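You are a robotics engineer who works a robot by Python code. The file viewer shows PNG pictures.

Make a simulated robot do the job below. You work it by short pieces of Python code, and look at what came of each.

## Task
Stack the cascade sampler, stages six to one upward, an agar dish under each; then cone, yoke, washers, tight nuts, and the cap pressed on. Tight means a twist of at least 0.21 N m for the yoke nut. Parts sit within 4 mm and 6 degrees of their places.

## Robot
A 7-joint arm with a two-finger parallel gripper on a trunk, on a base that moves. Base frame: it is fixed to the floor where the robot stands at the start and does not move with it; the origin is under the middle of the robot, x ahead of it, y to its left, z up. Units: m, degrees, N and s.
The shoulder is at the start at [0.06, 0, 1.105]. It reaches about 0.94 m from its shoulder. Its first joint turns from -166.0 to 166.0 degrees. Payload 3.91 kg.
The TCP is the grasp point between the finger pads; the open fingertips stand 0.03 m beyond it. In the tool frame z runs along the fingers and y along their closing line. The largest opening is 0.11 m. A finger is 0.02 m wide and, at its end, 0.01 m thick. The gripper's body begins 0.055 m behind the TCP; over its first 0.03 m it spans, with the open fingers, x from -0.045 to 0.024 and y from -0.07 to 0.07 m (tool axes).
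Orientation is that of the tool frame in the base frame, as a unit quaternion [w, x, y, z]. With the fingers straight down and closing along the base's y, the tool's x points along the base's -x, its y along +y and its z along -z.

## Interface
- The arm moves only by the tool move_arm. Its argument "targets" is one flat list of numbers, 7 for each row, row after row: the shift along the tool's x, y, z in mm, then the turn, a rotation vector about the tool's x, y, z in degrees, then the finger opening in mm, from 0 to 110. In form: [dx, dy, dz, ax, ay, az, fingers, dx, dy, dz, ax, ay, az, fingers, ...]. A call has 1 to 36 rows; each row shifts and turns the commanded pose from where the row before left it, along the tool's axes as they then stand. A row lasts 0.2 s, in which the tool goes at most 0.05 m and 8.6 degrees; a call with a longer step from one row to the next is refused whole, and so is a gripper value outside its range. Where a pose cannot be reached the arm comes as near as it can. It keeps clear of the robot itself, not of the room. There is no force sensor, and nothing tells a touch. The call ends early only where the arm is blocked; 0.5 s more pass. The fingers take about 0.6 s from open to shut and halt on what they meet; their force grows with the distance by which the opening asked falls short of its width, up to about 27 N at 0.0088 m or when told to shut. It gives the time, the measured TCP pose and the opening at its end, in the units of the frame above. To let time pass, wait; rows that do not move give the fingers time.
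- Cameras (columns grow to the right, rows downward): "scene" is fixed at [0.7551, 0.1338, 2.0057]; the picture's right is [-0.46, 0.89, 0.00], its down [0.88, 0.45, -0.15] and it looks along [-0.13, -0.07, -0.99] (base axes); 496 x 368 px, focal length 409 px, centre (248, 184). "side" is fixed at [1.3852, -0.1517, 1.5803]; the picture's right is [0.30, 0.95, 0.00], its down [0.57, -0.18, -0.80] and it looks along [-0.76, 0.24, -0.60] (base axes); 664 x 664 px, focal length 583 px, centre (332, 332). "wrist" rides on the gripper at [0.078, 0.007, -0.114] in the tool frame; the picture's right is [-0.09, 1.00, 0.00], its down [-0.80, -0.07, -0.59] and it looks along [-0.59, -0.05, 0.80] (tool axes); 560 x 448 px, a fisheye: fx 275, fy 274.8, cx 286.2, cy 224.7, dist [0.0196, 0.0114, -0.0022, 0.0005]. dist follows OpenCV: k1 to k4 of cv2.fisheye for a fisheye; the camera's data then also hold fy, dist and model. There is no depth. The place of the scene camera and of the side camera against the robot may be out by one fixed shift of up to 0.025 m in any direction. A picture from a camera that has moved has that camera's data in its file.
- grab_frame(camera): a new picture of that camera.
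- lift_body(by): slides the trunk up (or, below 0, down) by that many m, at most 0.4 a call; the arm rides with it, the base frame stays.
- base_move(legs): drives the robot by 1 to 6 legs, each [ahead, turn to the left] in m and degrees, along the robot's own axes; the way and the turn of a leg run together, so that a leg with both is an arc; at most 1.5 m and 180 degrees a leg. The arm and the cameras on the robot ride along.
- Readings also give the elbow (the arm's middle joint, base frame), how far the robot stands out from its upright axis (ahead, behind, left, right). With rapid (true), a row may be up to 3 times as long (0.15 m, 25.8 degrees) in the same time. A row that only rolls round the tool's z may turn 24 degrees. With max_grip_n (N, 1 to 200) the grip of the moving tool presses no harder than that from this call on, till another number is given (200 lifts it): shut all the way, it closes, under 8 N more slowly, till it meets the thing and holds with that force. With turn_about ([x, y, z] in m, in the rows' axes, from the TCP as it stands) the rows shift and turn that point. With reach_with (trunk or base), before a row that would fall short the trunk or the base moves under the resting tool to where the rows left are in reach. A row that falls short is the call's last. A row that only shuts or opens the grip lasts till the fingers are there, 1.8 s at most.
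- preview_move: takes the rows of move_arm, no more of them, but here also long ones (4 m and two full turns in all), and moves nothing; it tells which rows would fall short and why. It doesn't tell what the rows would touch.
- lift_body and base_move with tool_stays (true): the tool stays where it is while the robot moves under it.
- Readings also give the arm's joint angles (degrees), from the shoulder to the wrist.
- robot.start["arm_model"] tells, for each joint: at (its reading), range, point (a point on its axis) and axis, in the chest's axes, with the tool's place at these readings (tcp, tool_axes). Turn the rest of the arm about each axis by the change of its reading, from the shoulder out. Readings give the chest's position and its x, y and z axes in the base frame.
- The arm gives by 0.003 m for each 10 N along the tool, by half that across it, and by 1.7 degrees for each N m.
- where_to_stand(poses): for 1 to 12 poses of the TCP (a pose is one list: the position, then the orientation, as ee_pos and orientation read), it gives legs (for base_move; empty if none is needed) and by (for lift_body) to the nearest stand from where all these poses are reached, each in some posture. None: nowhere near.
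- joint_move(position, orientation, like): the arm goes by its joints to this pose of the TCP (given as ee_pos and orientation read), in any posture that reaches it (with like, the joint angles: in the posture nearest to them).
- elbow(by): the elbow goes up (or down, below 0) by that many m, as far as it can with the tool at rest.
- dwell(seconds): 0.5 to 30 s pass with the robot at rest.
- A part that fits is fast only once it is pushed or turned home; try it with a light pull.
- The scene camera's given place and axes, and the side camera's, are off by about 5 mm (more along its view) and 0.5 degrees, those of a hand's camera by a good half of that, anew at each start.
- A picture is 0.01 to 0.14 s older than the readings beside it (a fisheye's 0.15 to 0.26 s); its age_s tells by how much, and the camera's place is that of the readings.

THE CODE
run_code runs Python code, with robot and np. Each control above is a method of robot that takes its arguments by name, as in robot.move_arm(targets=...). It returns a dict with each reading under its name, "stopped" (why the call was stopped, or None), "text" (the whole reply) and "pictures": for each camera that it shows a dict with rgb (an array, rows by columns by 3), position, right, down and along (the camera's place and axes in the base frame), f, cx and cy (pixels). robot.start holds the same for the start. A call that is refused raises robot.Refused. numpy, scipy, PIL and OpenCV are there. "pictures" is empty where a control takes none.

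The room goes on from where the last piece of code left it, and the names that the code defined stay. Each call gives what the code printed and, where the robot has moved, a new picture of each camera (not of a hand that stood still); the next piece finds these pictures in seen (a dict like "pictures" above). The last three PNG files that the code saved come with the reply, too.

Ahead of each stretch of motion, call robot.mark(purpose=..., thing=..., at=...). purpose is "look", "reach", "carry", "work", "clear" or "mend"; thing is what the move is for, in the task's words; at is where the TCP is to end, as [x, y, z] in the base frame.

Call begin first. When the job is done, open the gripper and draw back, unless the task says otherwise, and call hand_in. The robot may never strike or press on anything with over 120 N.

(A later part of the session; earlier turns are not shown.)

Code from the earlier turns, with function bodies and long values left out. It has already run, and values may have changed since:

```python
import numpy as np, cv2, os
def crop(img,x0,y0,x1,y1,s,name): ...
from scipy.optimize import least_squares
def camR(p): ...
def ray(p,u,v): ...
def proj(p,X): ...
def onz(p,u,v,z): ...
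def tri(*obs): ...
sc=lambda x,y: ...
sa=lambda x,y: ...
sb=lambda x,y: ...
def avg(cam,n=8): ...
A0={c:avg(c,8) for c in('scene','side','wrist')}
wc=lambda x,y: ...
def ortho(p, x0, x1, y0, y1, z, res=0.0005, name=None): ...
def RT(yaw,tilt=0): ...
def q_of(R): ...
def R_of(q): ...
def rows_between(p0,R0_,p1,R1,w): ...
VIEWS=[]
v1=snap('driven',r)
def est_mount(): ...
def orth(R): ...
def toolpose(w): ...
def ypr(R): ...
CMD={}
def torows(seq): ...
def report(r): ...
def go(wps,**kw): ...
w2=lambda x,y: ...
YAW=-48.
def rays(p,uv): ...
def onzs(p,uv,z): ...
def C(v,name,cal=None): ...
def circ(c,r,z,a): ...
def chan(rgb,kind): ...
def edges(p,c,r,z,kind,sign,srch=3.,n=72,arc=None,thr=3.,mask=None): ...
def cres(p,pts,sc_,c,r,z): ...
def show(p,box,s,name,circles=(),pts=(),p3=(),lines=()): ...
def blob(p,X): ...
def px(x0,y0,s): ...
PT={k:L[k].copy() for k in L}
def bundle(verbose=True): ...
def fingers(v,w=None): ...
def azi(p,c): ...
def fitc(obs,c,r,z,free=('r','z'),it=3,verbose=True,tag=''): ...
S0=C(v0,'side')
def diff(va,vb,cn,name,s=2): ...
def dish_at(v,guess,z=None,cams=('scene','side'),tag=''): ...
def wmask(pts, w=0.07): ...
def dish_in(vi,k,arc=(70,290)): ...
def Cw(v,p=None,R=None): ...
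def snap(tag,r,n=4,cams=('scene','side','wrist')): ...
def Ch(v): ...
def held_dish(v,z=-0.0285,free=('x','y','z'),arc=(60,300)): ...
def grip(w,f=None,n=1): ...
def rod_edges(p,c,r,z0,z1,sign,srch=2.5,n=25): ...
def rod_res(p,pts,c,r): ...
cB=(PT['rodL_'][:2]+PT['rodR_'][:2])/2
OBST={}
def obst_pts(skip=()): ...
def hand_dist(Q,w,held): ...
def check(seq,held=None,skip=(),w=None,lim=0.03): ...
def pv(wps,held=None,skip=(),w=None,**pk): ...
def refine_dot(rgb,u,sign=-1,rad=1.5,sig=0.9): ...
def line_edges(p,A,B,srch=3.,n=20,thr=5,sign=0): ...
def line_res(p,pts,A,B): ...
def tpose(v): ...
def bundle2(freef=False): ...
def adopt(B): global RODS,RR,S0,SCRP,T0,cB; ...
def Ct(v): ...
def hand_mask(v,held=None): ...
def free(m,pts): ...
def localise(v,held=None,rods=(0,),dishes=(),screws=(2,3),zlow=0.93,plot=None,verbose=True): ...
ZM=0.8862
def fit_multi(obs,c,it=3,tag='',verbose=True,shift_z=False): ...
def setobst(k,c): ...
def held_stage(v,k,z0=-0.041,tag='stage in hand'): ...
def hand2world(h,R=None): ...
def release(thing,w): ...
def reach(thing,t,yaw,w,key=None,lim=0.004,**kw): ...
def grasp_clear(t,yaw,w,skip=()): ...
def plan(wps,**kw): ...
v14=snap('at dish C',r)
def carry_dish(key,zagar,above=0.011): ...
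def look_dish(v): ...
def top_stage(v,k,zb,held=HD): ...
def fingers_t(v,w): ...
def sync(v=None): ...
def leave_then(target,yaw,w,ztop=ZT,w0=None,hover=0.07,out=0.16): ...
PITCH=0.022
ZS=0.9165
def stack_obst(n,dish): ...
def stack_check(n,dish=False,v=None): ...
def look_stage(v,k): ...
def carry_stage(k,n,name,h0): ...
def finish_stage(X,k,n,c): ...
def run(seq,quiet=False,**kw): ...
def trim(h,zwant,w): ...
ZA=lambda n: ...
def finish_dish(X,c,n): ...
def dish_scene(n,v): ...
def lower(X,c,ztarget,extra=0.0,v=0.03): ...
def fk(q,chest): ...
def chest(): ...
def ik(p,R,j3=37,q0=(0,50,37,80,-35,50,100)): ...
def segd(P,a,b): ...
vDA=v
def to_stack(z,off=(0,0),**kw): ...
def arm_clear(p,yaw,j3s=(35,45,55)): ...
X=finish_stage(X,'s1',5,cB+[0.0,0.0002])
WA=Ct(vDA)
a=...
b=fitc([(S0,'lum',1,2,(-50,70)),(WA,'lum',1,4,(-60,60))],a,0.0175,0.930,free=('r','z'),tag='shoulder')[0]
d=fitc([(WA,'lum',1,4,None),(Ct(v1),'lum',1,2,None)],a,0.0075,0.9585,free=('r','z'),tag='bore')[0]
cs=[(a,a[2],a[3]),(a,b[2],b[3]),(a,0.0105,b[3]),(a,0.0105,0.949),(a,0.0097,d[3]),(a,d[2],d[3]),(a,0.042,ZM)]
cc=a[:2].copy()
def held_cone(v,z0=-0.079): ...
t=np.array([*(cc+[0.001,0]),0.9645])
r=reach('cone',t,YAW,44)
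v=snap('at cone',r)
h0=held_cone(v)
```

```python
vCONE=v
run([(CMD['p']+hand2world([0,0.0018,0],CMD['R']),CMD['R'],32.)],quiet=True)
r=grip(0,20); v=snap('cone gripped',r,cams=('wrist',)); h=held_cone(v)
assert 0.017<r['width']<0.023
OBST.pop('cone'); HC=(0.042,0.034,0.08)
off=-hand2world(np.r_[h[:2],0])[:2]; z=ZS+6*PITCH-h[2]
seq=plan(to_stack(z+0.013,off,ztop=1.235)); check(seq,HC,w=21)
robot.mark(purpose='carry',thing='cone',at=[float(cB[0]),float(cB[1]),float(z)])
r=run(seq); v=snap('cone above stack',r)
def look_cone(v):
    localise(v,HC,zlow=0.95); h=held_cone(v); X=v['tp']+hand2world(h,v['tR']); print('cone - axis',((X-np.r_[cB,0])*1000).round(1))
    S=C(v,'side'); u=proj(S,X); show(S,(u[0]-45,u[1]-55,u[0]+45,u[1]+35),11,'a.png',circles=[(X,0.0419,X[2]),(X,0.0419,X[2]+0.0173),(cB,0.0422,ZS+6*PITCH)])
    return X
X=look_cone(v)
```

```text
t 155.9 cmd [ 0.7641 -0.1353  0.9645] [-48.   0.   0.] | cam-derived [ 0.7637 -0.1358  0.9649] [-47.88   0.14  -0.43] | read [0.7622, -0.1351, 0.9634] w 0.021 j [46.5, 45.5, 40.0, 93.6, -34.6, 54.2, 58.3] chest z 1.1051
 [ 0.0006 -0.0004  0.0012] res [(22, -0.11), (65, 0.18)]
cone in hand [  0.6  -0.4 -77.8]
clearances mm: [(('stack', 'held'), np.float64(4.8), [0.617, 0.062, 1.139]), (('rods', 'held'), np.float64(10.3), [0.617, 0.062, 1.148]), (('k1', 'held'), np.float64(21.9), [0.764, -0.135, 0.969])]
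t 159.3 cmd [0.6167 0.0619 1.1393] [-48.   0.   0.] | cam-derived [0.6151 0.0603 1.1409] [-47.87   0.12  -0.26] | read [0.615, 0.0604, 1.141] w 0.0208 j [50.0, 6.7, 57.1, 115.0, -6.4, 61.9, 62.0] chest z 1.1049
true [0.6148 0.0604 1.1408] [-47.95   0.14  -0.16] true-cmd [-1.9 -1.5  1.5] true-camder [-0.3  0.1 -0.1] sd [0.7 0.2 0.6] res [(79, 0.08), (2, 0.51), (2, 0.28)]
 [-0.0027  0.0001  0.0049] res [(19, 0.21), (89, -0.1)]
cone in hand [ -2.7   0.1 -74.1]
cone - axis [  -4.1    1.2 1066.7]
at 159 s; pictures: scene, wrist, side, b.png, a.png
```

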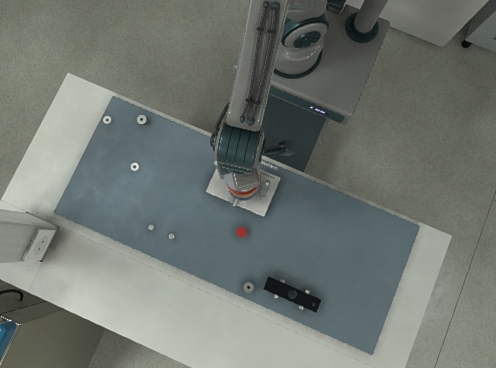

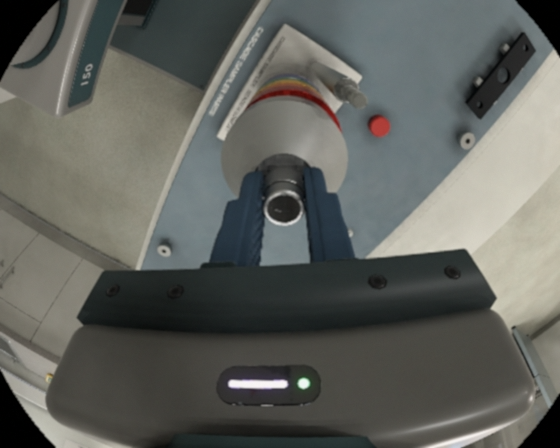

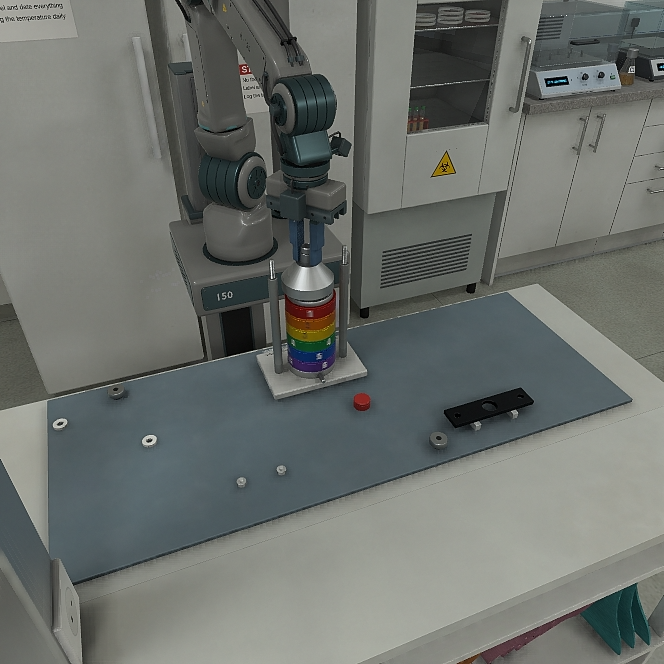

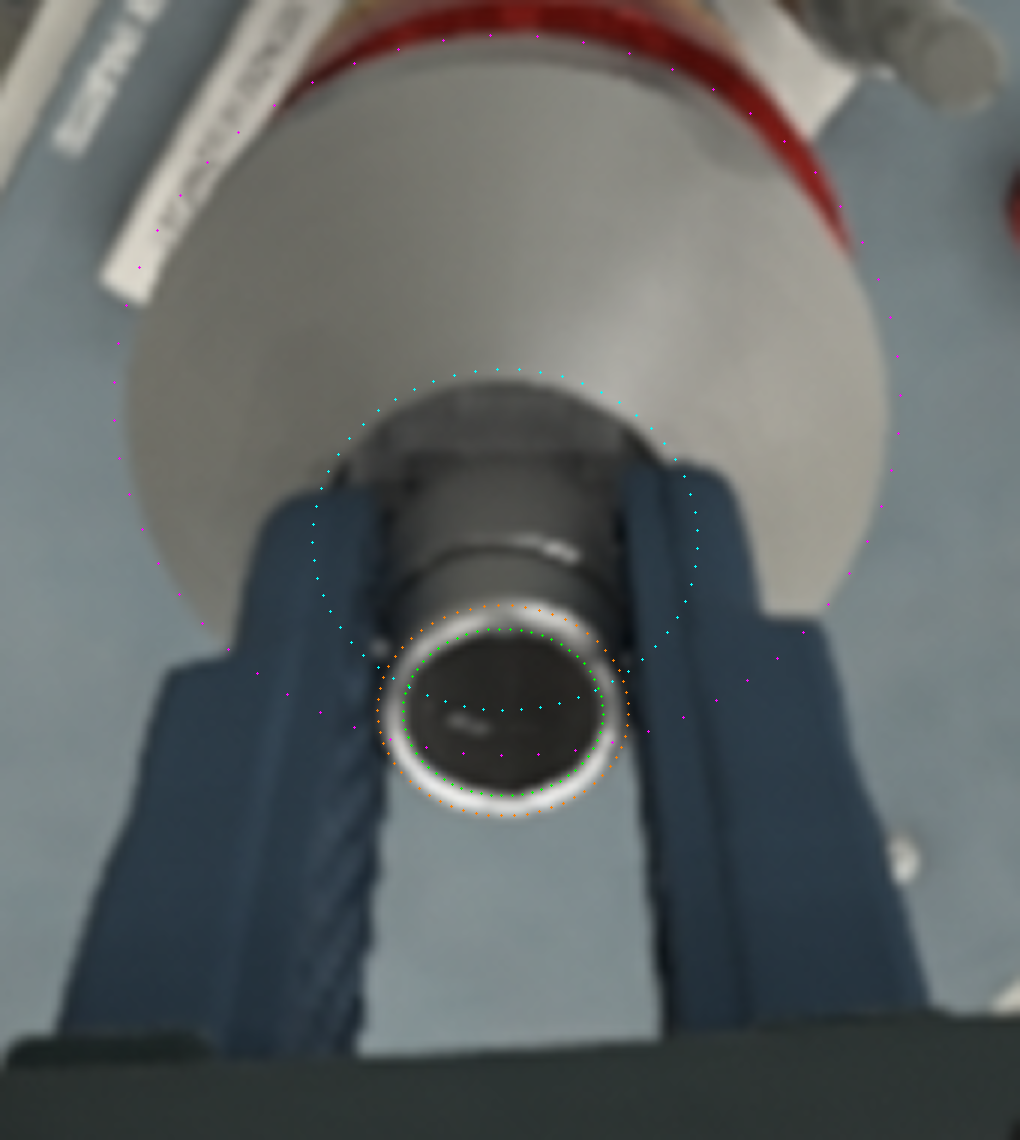

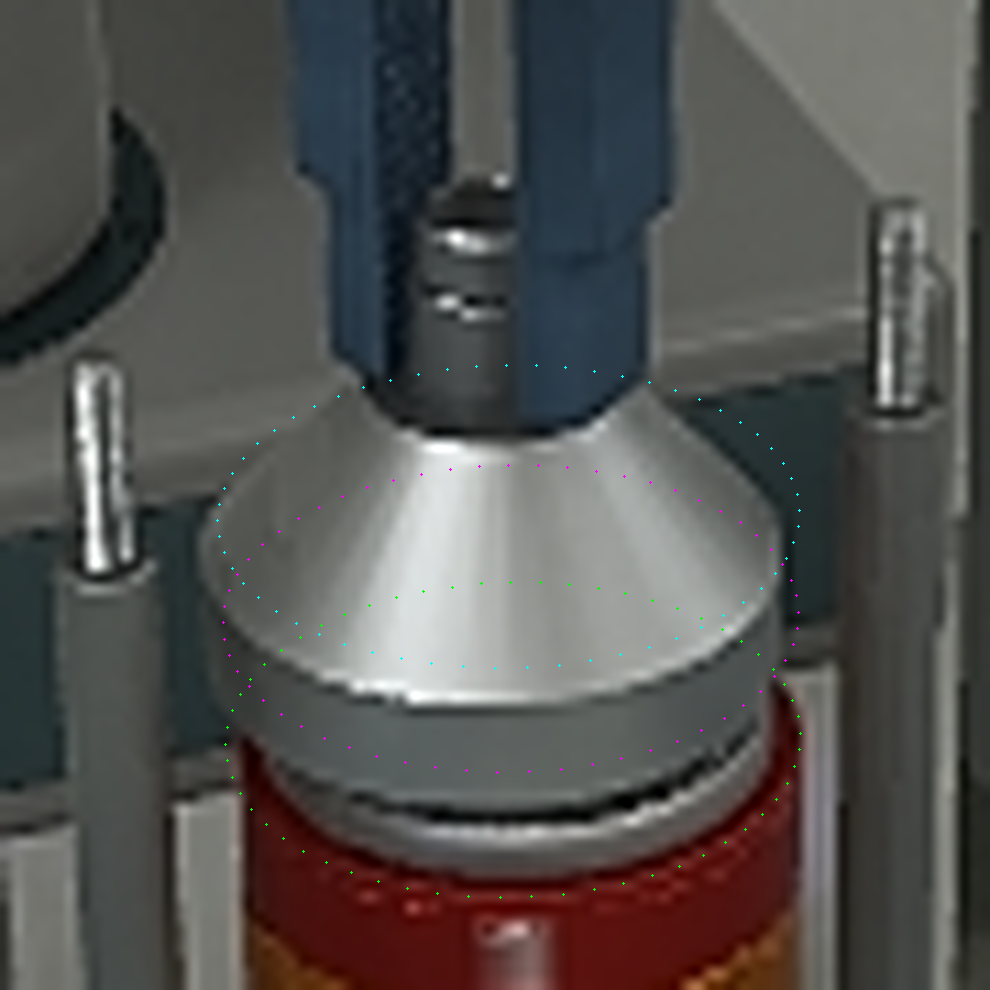

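```python
hC=np.array([0.0007,-0.0004,-0.0782])
def look_cone(v):
    localise(v,HC,zlow=0.95); X=v['tp']+hand2world(hC,v['tR']); print('cone - axis',((X-np.r_[cB,0])*1000).round(1))
    S=C(v,'side'); u=proj(S,X); show(S,(u[0]-45,u[1]-55,u[0]+45,u[1]+35),11,'a.png',circles=[(X,0.0419,X[2]),(X,0.0419,X[2]+0.0173),(cB,0.0422,ZS+6*PITCH)])
    show(Ch(v),(200,90,370,280),6,'b.png',circles=[(hC,0.0419,hC[2]+0.0173),(hC,0.0176,hC[2]+0.0446),(hC,0.0077,hC[2]+0.0722)])
    return X
X=look_cone(v)
```

```text
true [0.6148 0.0604 1.1408] [-47.95   0.14  -0.16] true-cmd [-1.9 -1.5  1.5] true-camder [-0.3  0.1 -0.1] sd [0.7 0.2 0.6] res [(79, 0.08), (2, 0.51), (2, 0.28)]
cone - axis [  -2.2   -1.6 1062.6]
at 159 s; pictures: a.png, b.png
```

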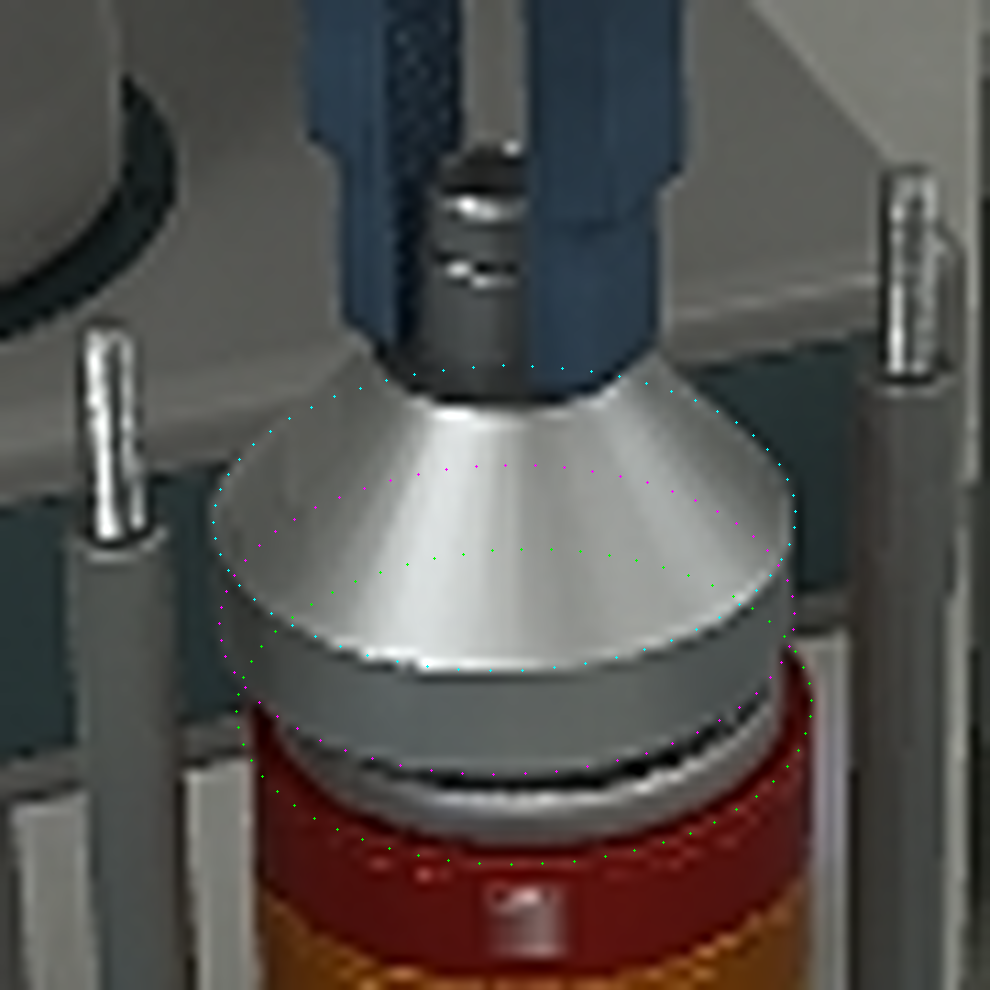

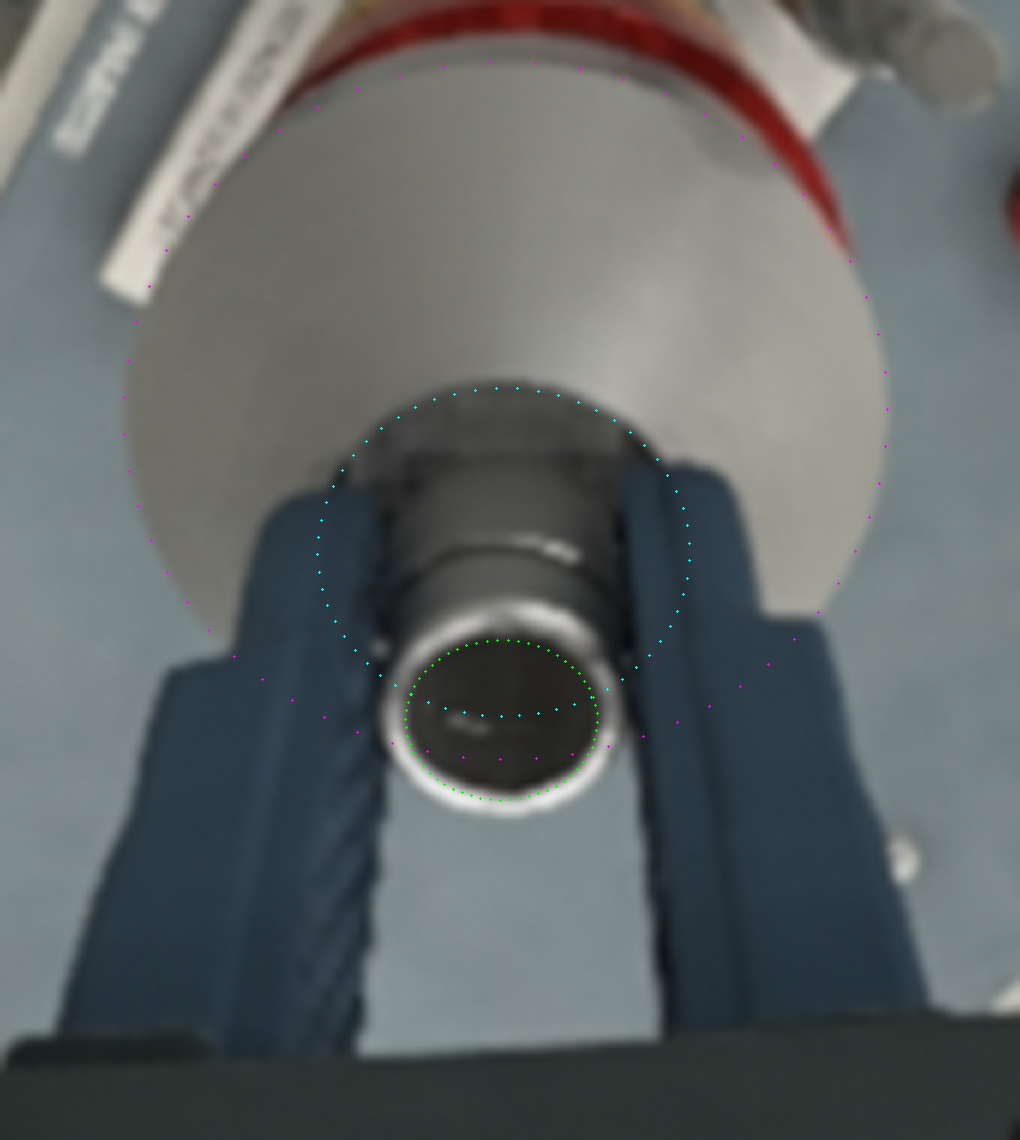

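```python
r=lower(X,cB+[0,0.0003],ZS+6*PITCH-0.0004,extra=0.0003)
v=snap('cone seated',r); X=look_cone(v)
```

```text
move mm [  1.5   1.3 -14.9]
t 160.5 cmd [0.6183 0.0632 1.1244] [-48.   0.   0.] | cam-derived [0.6174 0.0615 1.1265] [-47.84   0.26  -0.13] | read [0.618, 0.0642, 1.1272] w 0.0208 j [48.5, 8.7, 56.6, 116.0, -8.3, 59.7, 64.1] chest z 1.1051
true [0.6171 0.0624 1.1261] [-47.92   0.21  -0.13] true-cmd [-1.2 -0.9  1.7] true-camder [-0.3  0.9 -0.4] sd [0.7 0.2 0.7] res [(77, 0.1), (2, 1.76), (2, 0.42)]
cone - axis [   0.1    0.4 1047.9]
at 160 s; pictures: scene, wrist, side, a.png, b.png
```

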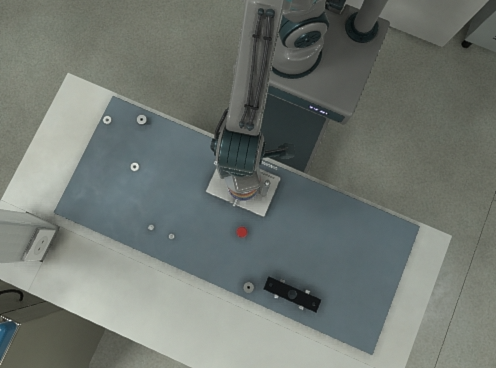

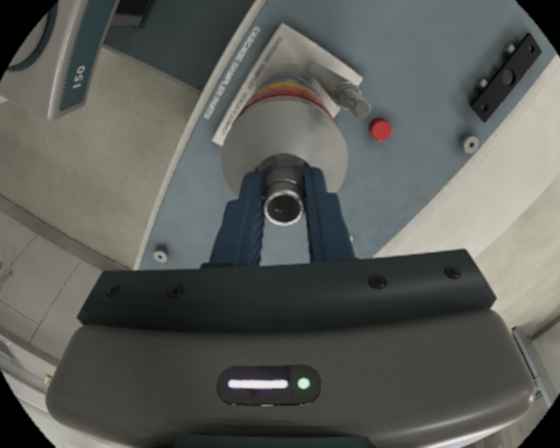

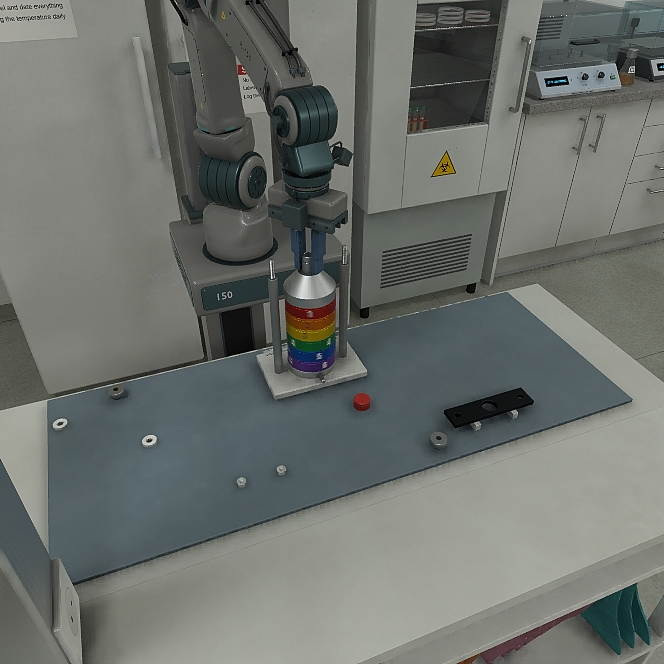

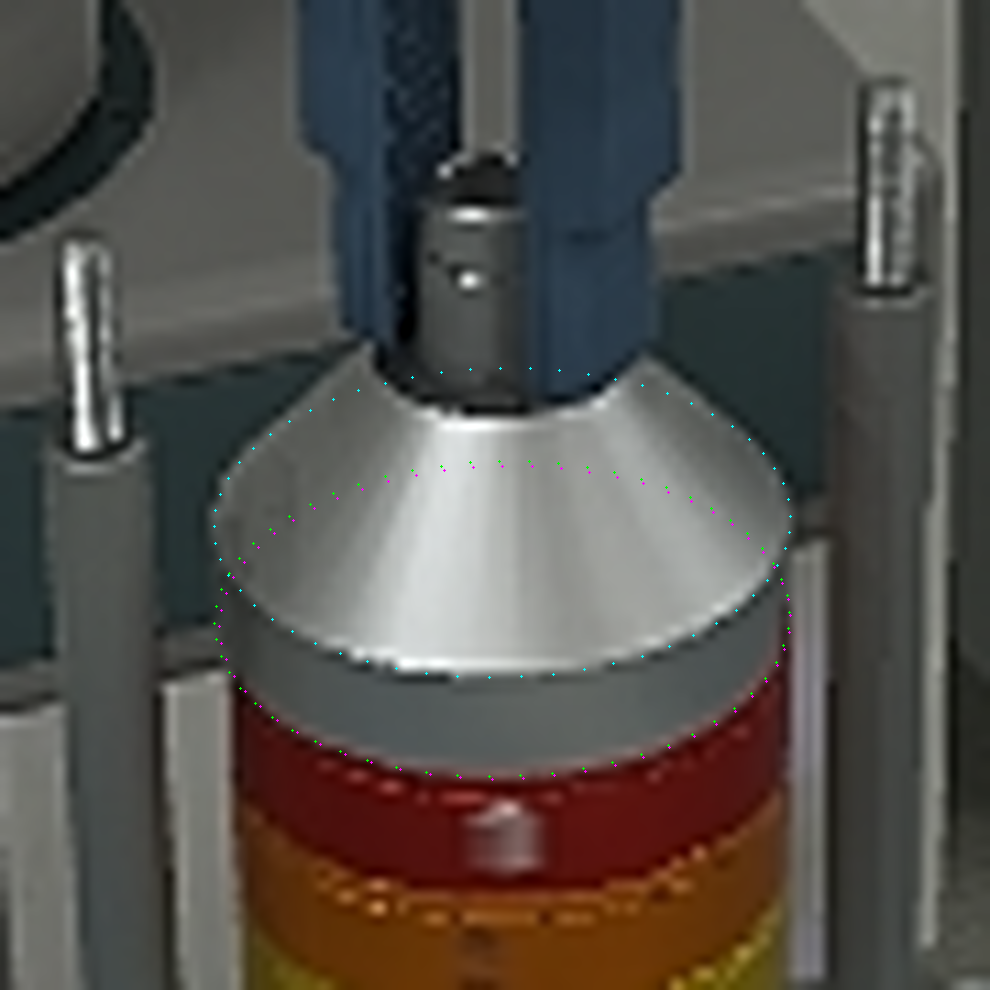

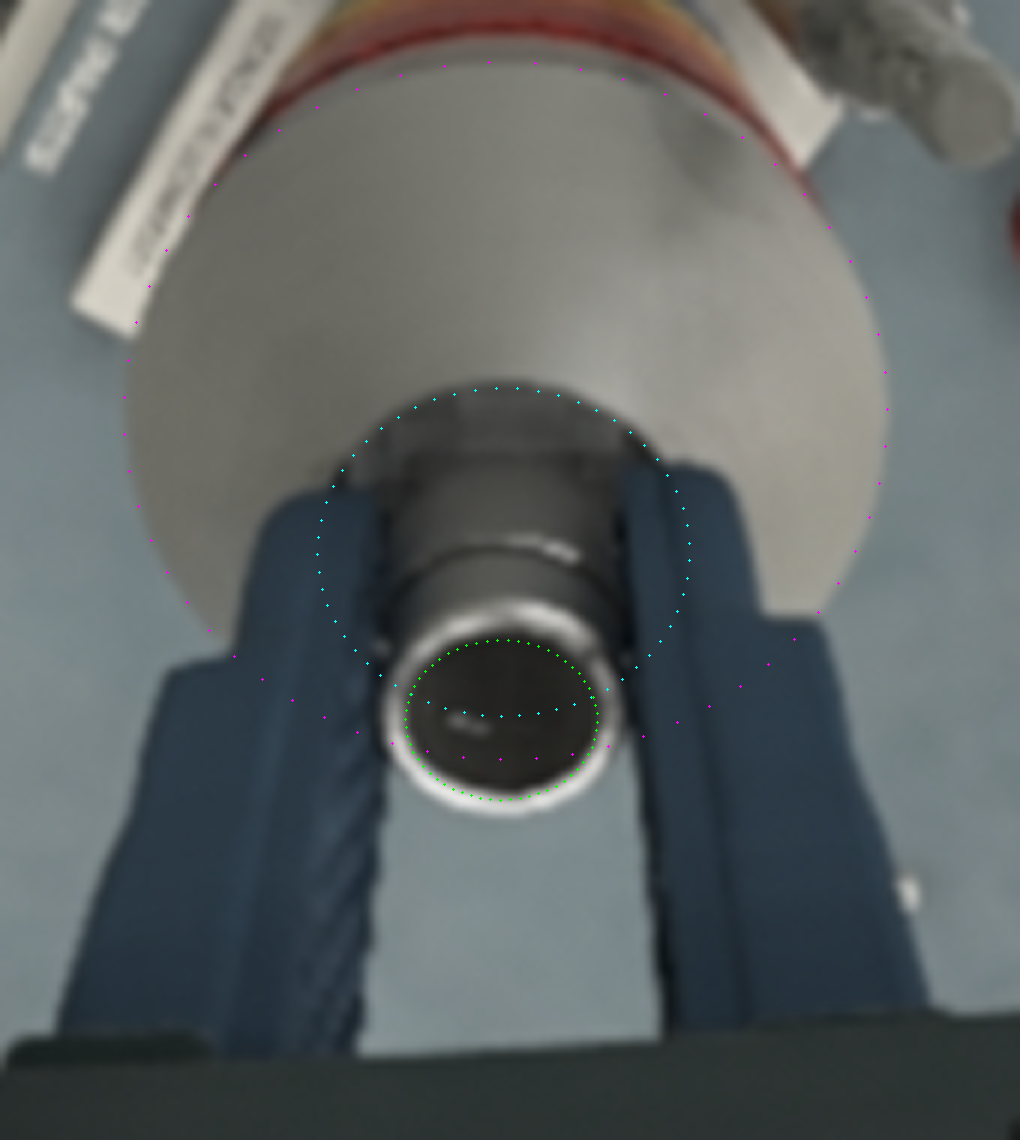

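```python
for i,w in enumerate(VIEWS): print(i,w['tag'],end='; ')
vB=[w for w in VIEWS if w['tag']=='at dish B'][0]; vC=v14
localise(vB,None,rods=(),dishes=('dB',),screws=(1,2,3)); localise(vC,None,rods=(),dishes=('dC','dD'),screws=(2,3))
def yoke_pts(c,ang,L_,W_,z):
    u=np.array([np.cos(ang),np.sin(ang)]); n=np.array([u[1],-u[0]])
    return [np.r_[c+a*u*L_/2+b*n*W_/2,z] for a,b in((1,1),(1,-1),(-1,-1),(-1,1))]
def draw_yoke(p,box,s,name,c,ang,zt,L_=0.15,W_=0.036,th=0.008,rh=0.005,rc=0.0125,extra=()):
    P4=yoke_pts(c,ang,L_,W_,zt); Q4=yoke_pts(c,ang,L_,W_,zt-th); u=np.array([np.cos(ang),np.sin(ang)])
    show(p,box,s,name,circles=[(c+u*0.06,rh,zt),(c-u*0.06,rh,zt),(c,rc,zt)]+list(extra),lines=[(P4[i],P4[(i+1)%4]) for i in range(4)],p3=Q4)
yc=(PT['yk1'][:2]+PT['yk2'][:2])/2; d=PT['yk2']-PT['yk1']; ya=np.arctan2(d[1],d[0]); print('\n',yc,np.degrees(ya),np.linalg.norm(d),PT['ykc'])
draw_yoke(S0,(438,380,542,440),12,'a.png',yc,ya,0.905)
draw_yoke(Ct(vB),(390,40,560,220),7,'b.png',yc,ya,0.905)
draw_yoke(Ct(vC),(400,95,545,260),7,'c.png',yc,ya,0.905)
```

```text
0 start; 1 driven; 2 way to dish F; 3 above dish F; 4 at dish F; 5 at dish F again; 6 dish 1 gripped; 7 dish 1 above seat; 8 dish 1 seated; 9 dish 1 released; 10 at stage 6; 11 stage 6 gripped; 12 stage 6 above base; 13 stage 6 seated; 14 at dish C; 15 dish gripped; 16 dish above seat; 17 dish 2 seated; 18 dish 2 released; 19 at stage 5; 20 stage five gripped; 21 stage five above stack; 22 s5 seated; 23 at dish D; 24 dish gripped; 25 dish above seat; 26 dish seated; 27 at stage 4; 28 stage four gripped; 29 stage four above stack; 30 s4 seated; 31 at dish E; 32 dish gripped; 33 dish above seat; 34 dish seated; 35 at stage 3; 36 stage three gripped; 37 stage three above stack; 38 s3 seated; 39 at dish B; 40 dish gripped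; 41 dish above seat; 42 dish seated; 43 at stage 2; 44 stage two gripped; 45 stage two above stack; 46 s2 seated; 47 at dish A; 48 dish gripped; 49 dish above seat; 50 dish seated; 51 at stage 1; 52 stage one gripped; 53 stage one above stack; 54 s1 seated; 55 at cone; 56 cone gripped; 57 cone above stack; 58 cone seated; true [0.7851 0.169  0.9222] [-27.99   0.37  -0.02] true-cmd [-3.4 -0.  -0.4] true-camder [-0.4 -0.7  0.1] sd [0.2 0.2 0.4] res [(50, 0.08), (2, 0.1), (2, 0.74), (2, 0.5)]
true [0.7243 0.258  0.9226] [-48.18  -0.07   0.08] true-cmd [-0.3 -1.1 -0.4] true-camder [-1.4  0.1 -0.1] sd [0.2 0.2 0.3] res [(50, 0.13), (50, 0.06), (2, 0.89), (2, 0.61)]

 [0.8088 0.3059] 94.20316033943055 0.11945671979947813 [0.8086 0.306  0.9049]
at 160 s; pictures: a.png, b.png, c.png
```

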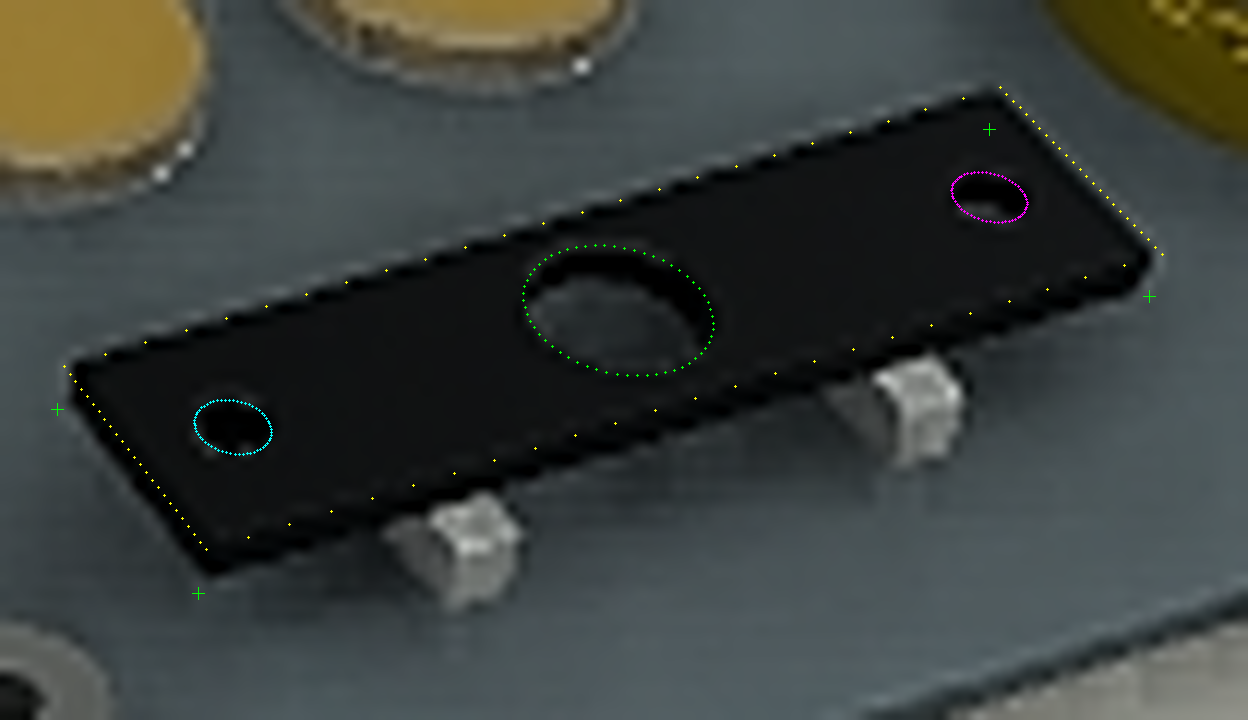

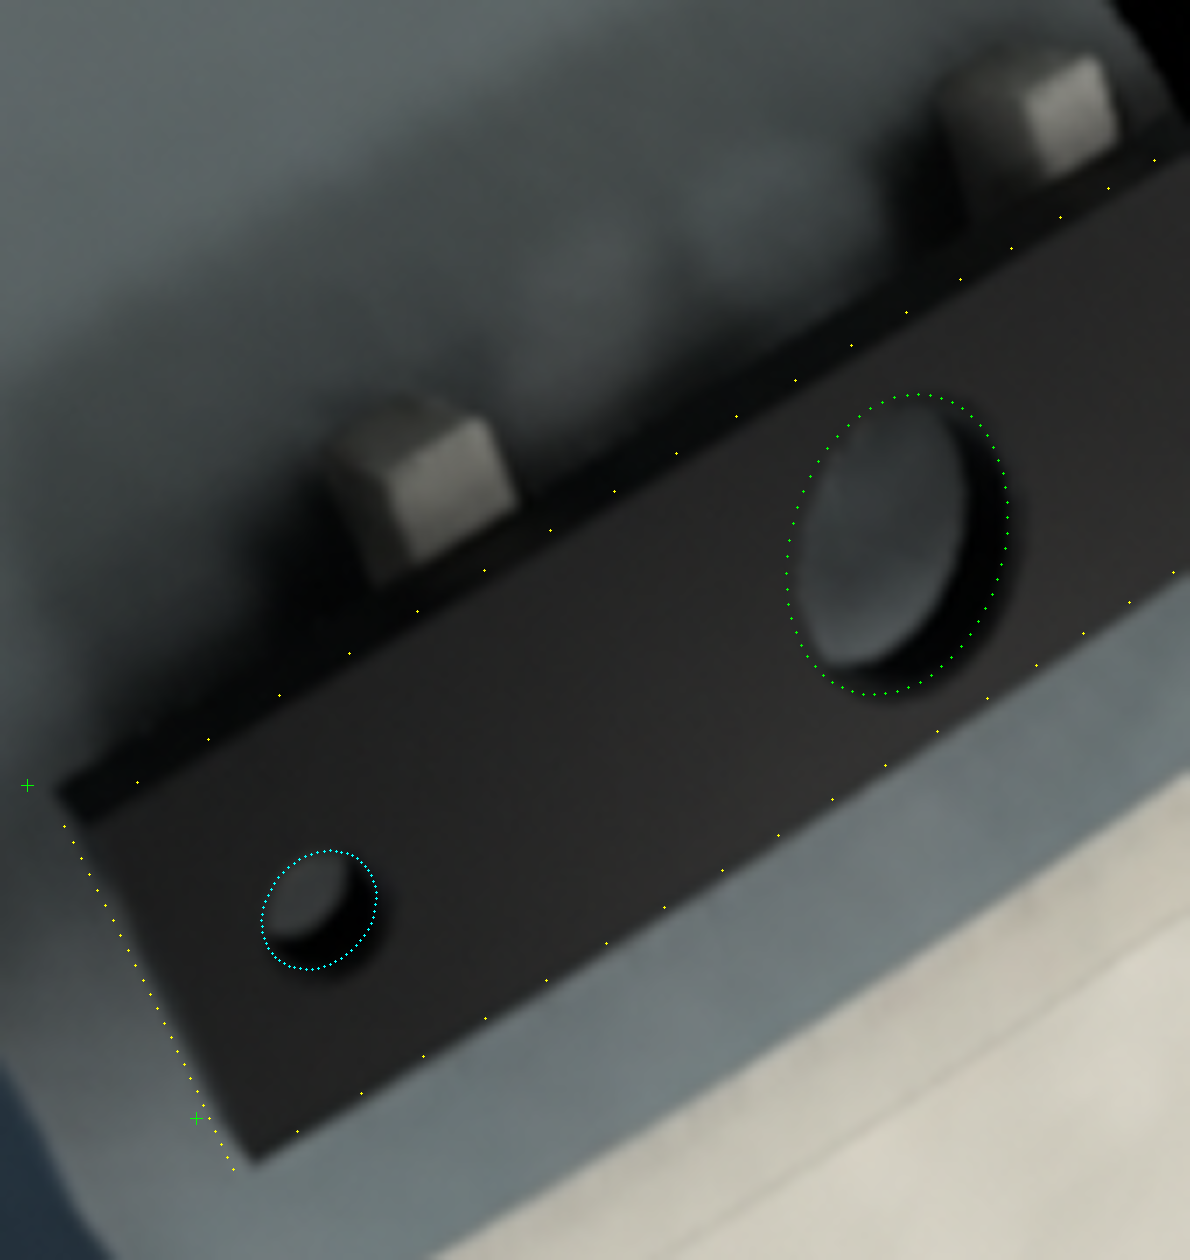

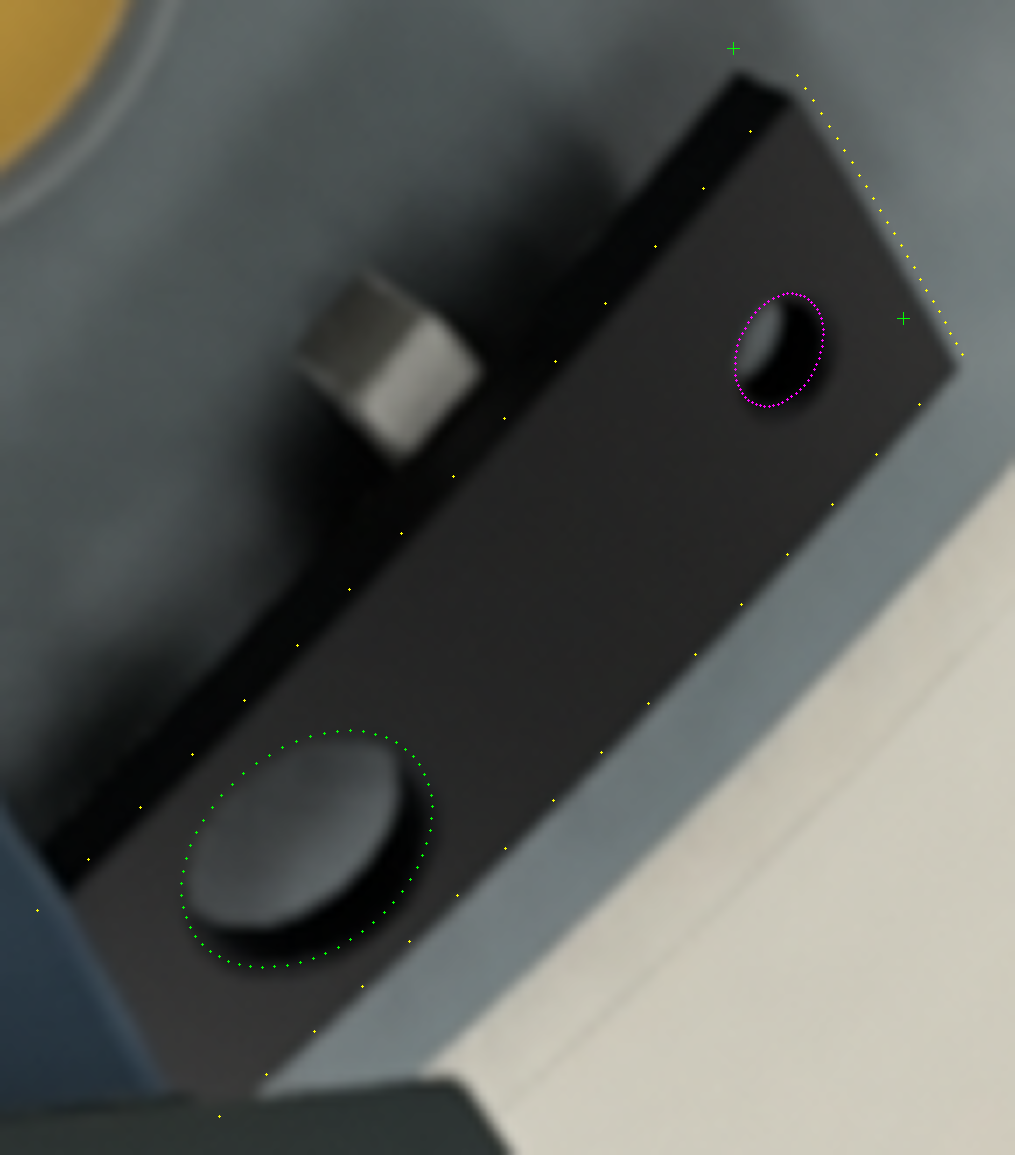

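```python
r=release('cone',40); assert not r['stopped']
ZC=1.048
OBST['stack']=[(*cB,0.0425,0.9,ZC+0.0173),(*cB,0.034,1.05,ZC+0.027),(*cB,0.026,1.06,ZC+0.036),(*cB,0.0177,1.07,ZC+0.0446),(*cB,0.0105,1.08,ZC+0.0722)]
uy=np.array([np.cos(ya),np.sin(ya)])
OBST['yoke']=[(*(yc+t_*uy),0.0175,0.898,0.905) for t_ in np.linspace(-.06,.06,13)]+[(*(yc+t_*uy+[s,0]),0.007,ZM,0.9) for t_ in(-.035,.035) for s in(-.02,.02)]
YY=np.degrees(ya)-180
t=np.array([*(yc+[0.0015,0.0003]),0.9287])
print(arm_clear(t,YY))
r=reach('yoke',t,YY,52); print(r['elbow'])
v=snap('at yoke',r); vY=v
draw_yoke(Ch(v),(190,10,390,280),4.5,'b.png',np.zeros(2),0.,0.9045-0.9287,L_=0.147,W_=0.035,th=0.006)
draw_yoke(C(v,'side'),(438,360,542,440),11,'a.png',yc,ya,0.9045,L_=0.147,W_=0.035,th=0.006)
crop(v['side']['rgb'],255,235,365,390,7,'c.png')
```

```text
[[0.111, 0.171], [0.1, 0.147], [0.088, 0.12]]
clearances mm: [(('stack', 'fing'), np.float64(6.3), [0.618, 0.063, 1.129]), (('yoke', 'fing'), np.float64(7.0), [0.81, 0.306, 0.933])]
15 every row is in reach
t 164.7 cmd [0.8103 0.3062 0.9287] [-85.8   0.    0. ] | cam-derived [0.8116 0.3033 0.9266] [-85.7    0.03  -0.31] | read [0.8101, 0.3068, 0.9273] w 0.0518 j [-4.6, 60.7, 36.4, 66.6, -35.2, 63.4, 132.0] chest z 1.1046
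[0.5698, 0.0855, 1.2633]
at 165 s; pictures: scene, wrist, side, b.png, a.png, c.png
```

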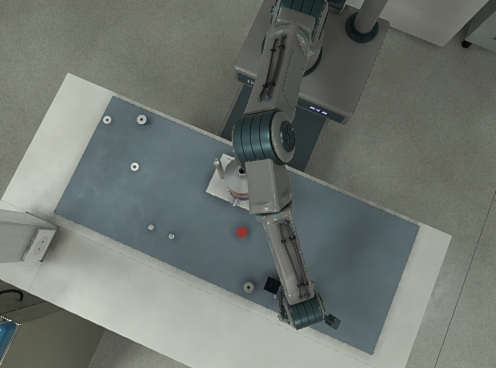

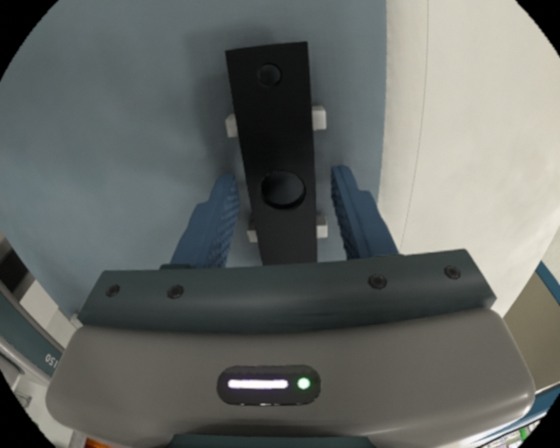

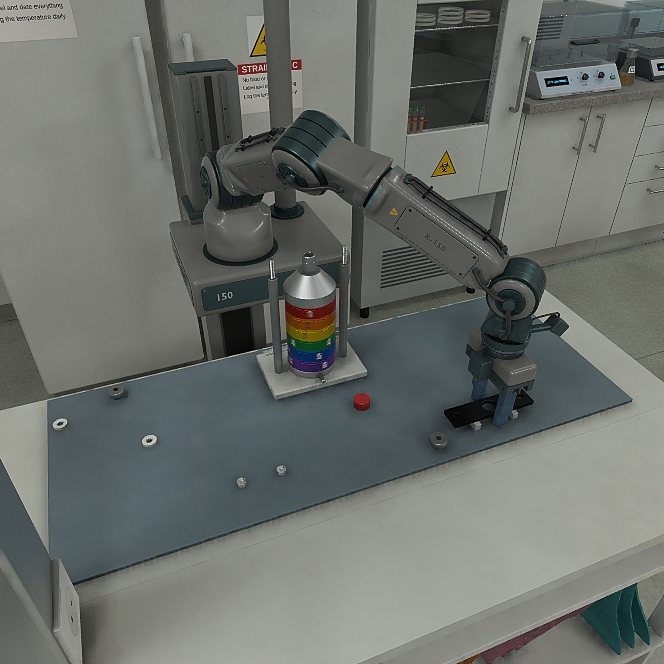

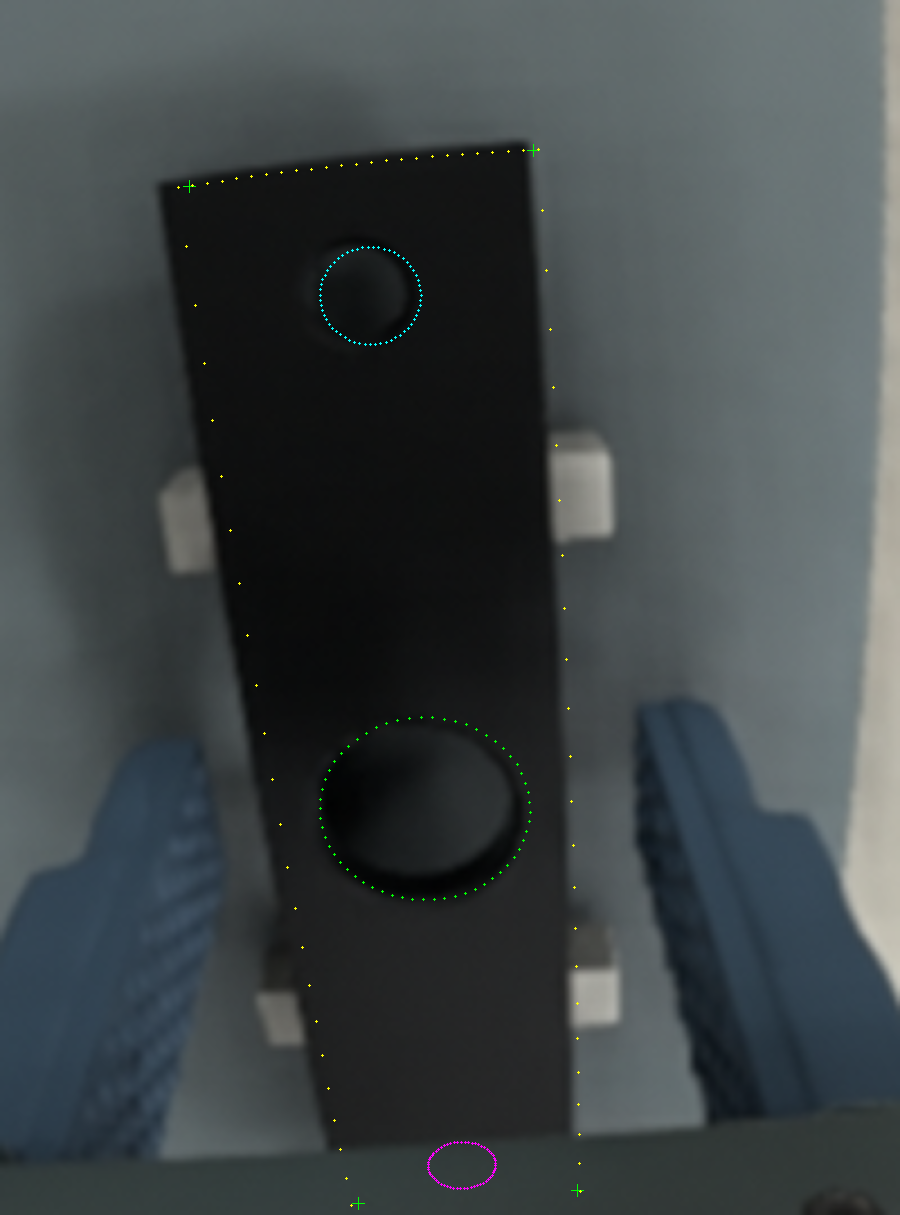

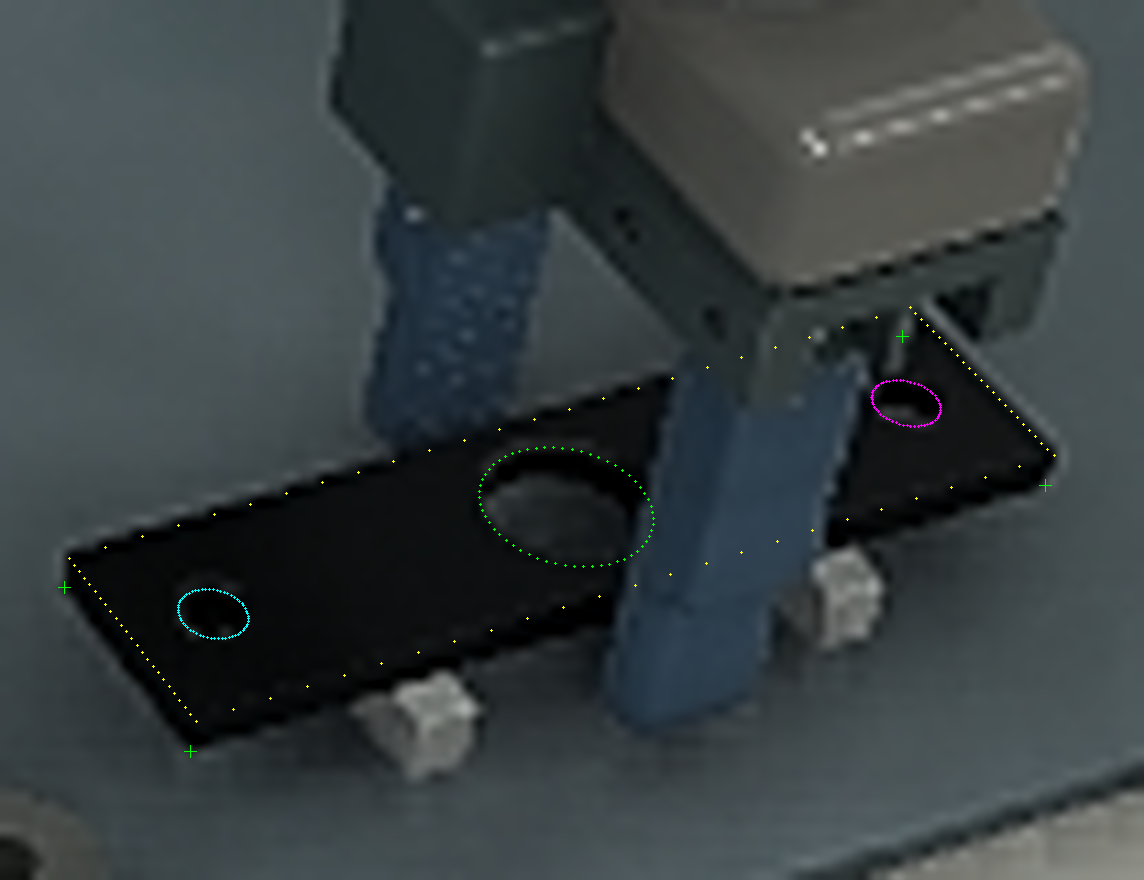

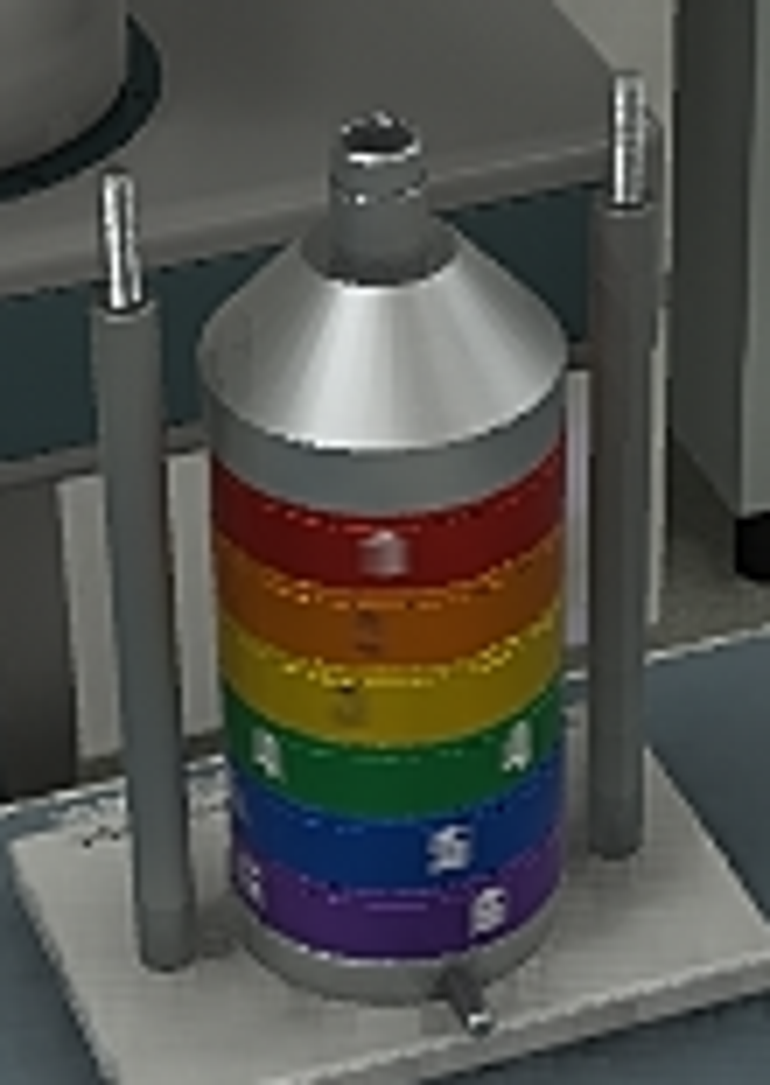

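```python
r=grip(0,25); v=snap('yoke gripped',r,n=8)
def gam(p,g=0.45):
    q=dict(p); q['rgb']=(255*(p['rgb']/255.)**g).astype(np.uint8); return q
def held_yoke(v,x0=(0,0,0,-0.024),W_=0.036,L_=0.147,it=4,zfree=True):
    H=Ch(v); x=np.array(x0,float)
    for k in range(it):
        def segs(x):
            u=np.array([np.cos(x[2]),np.sin(x[2])]); n=np.array([-u[1],u[0]]); P=lambda a,b:np.r_[x[:2]+a*u+b*n,x[3]]
            return [(P(-.072,s*W_/2),P(-.042,s*W_/2)) for s in(-1,1)]+[(P(-.03,s*W_/2),P(-.016,s*W_/2)) for s in(-1,1)]+[(P(.042,s*W_/2),P(.052,s*W_/2)) for s in(-1,1)]+[(P(-L_/2,-.015),P(-L_/2,.015))]
        E=[line_edges(H,A,B,srch=4 if k==0 else 2,n=16,thr=4) for A,B in segs(x)]
        f=lambda y:np.concatenate([line_res(H,e,A,B) for e,(A,B) in zip(E,segs(y)) if len(e)]+[[(y[3]-x0[3])/(0.01 if zfree else 1e-5)]])
        s=least_squares(f,x,loss='cauchy',f_scale=.3,x_scale=1e-3); x=s.x
    print('yoke in hand',(x[[0,1,3]]*1000).round(2),'yaw',np.degrees(x[2]).round(2),'med',np.median(np.abs(s.fun)).round(2),[len(e) for e in E]); return x
hY=held_yoke(v); held_yoke(vY)
draw_yoke(gam(Ch(v)),(200,30,360,280),5,'b.png',hY[:2],hY[2],hY[3],L_=0.147,W_=0.036,th=0.006)
```

```text
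t 165.6 cmd [0.8103 0.3062 0.9287] [-85.8   0.    0. ] | cam-derived [0.8118 0.3035 0.9268] [-85.7    0.04  -0.41] | read [0.8103, 0.307, 0.9275] w 0.0355 j [-4.6, 60.8, 36.4, 66.4, -35.1, 63.6, 131.9] chest z 1.1046
yoke in hand [ -0.61  -0.46 -24.33] yaw -0.03 med 0.09 [16, 16, 16, 16, 16, 16, 16]
yoke in hand [ -0.81  -1.41 -23.67] yaw -0.02 med 0.09 [16, 16, 16, 16, 16, 16, 16]
at 166 s; pictures: scene, wrist, side, b.png
```

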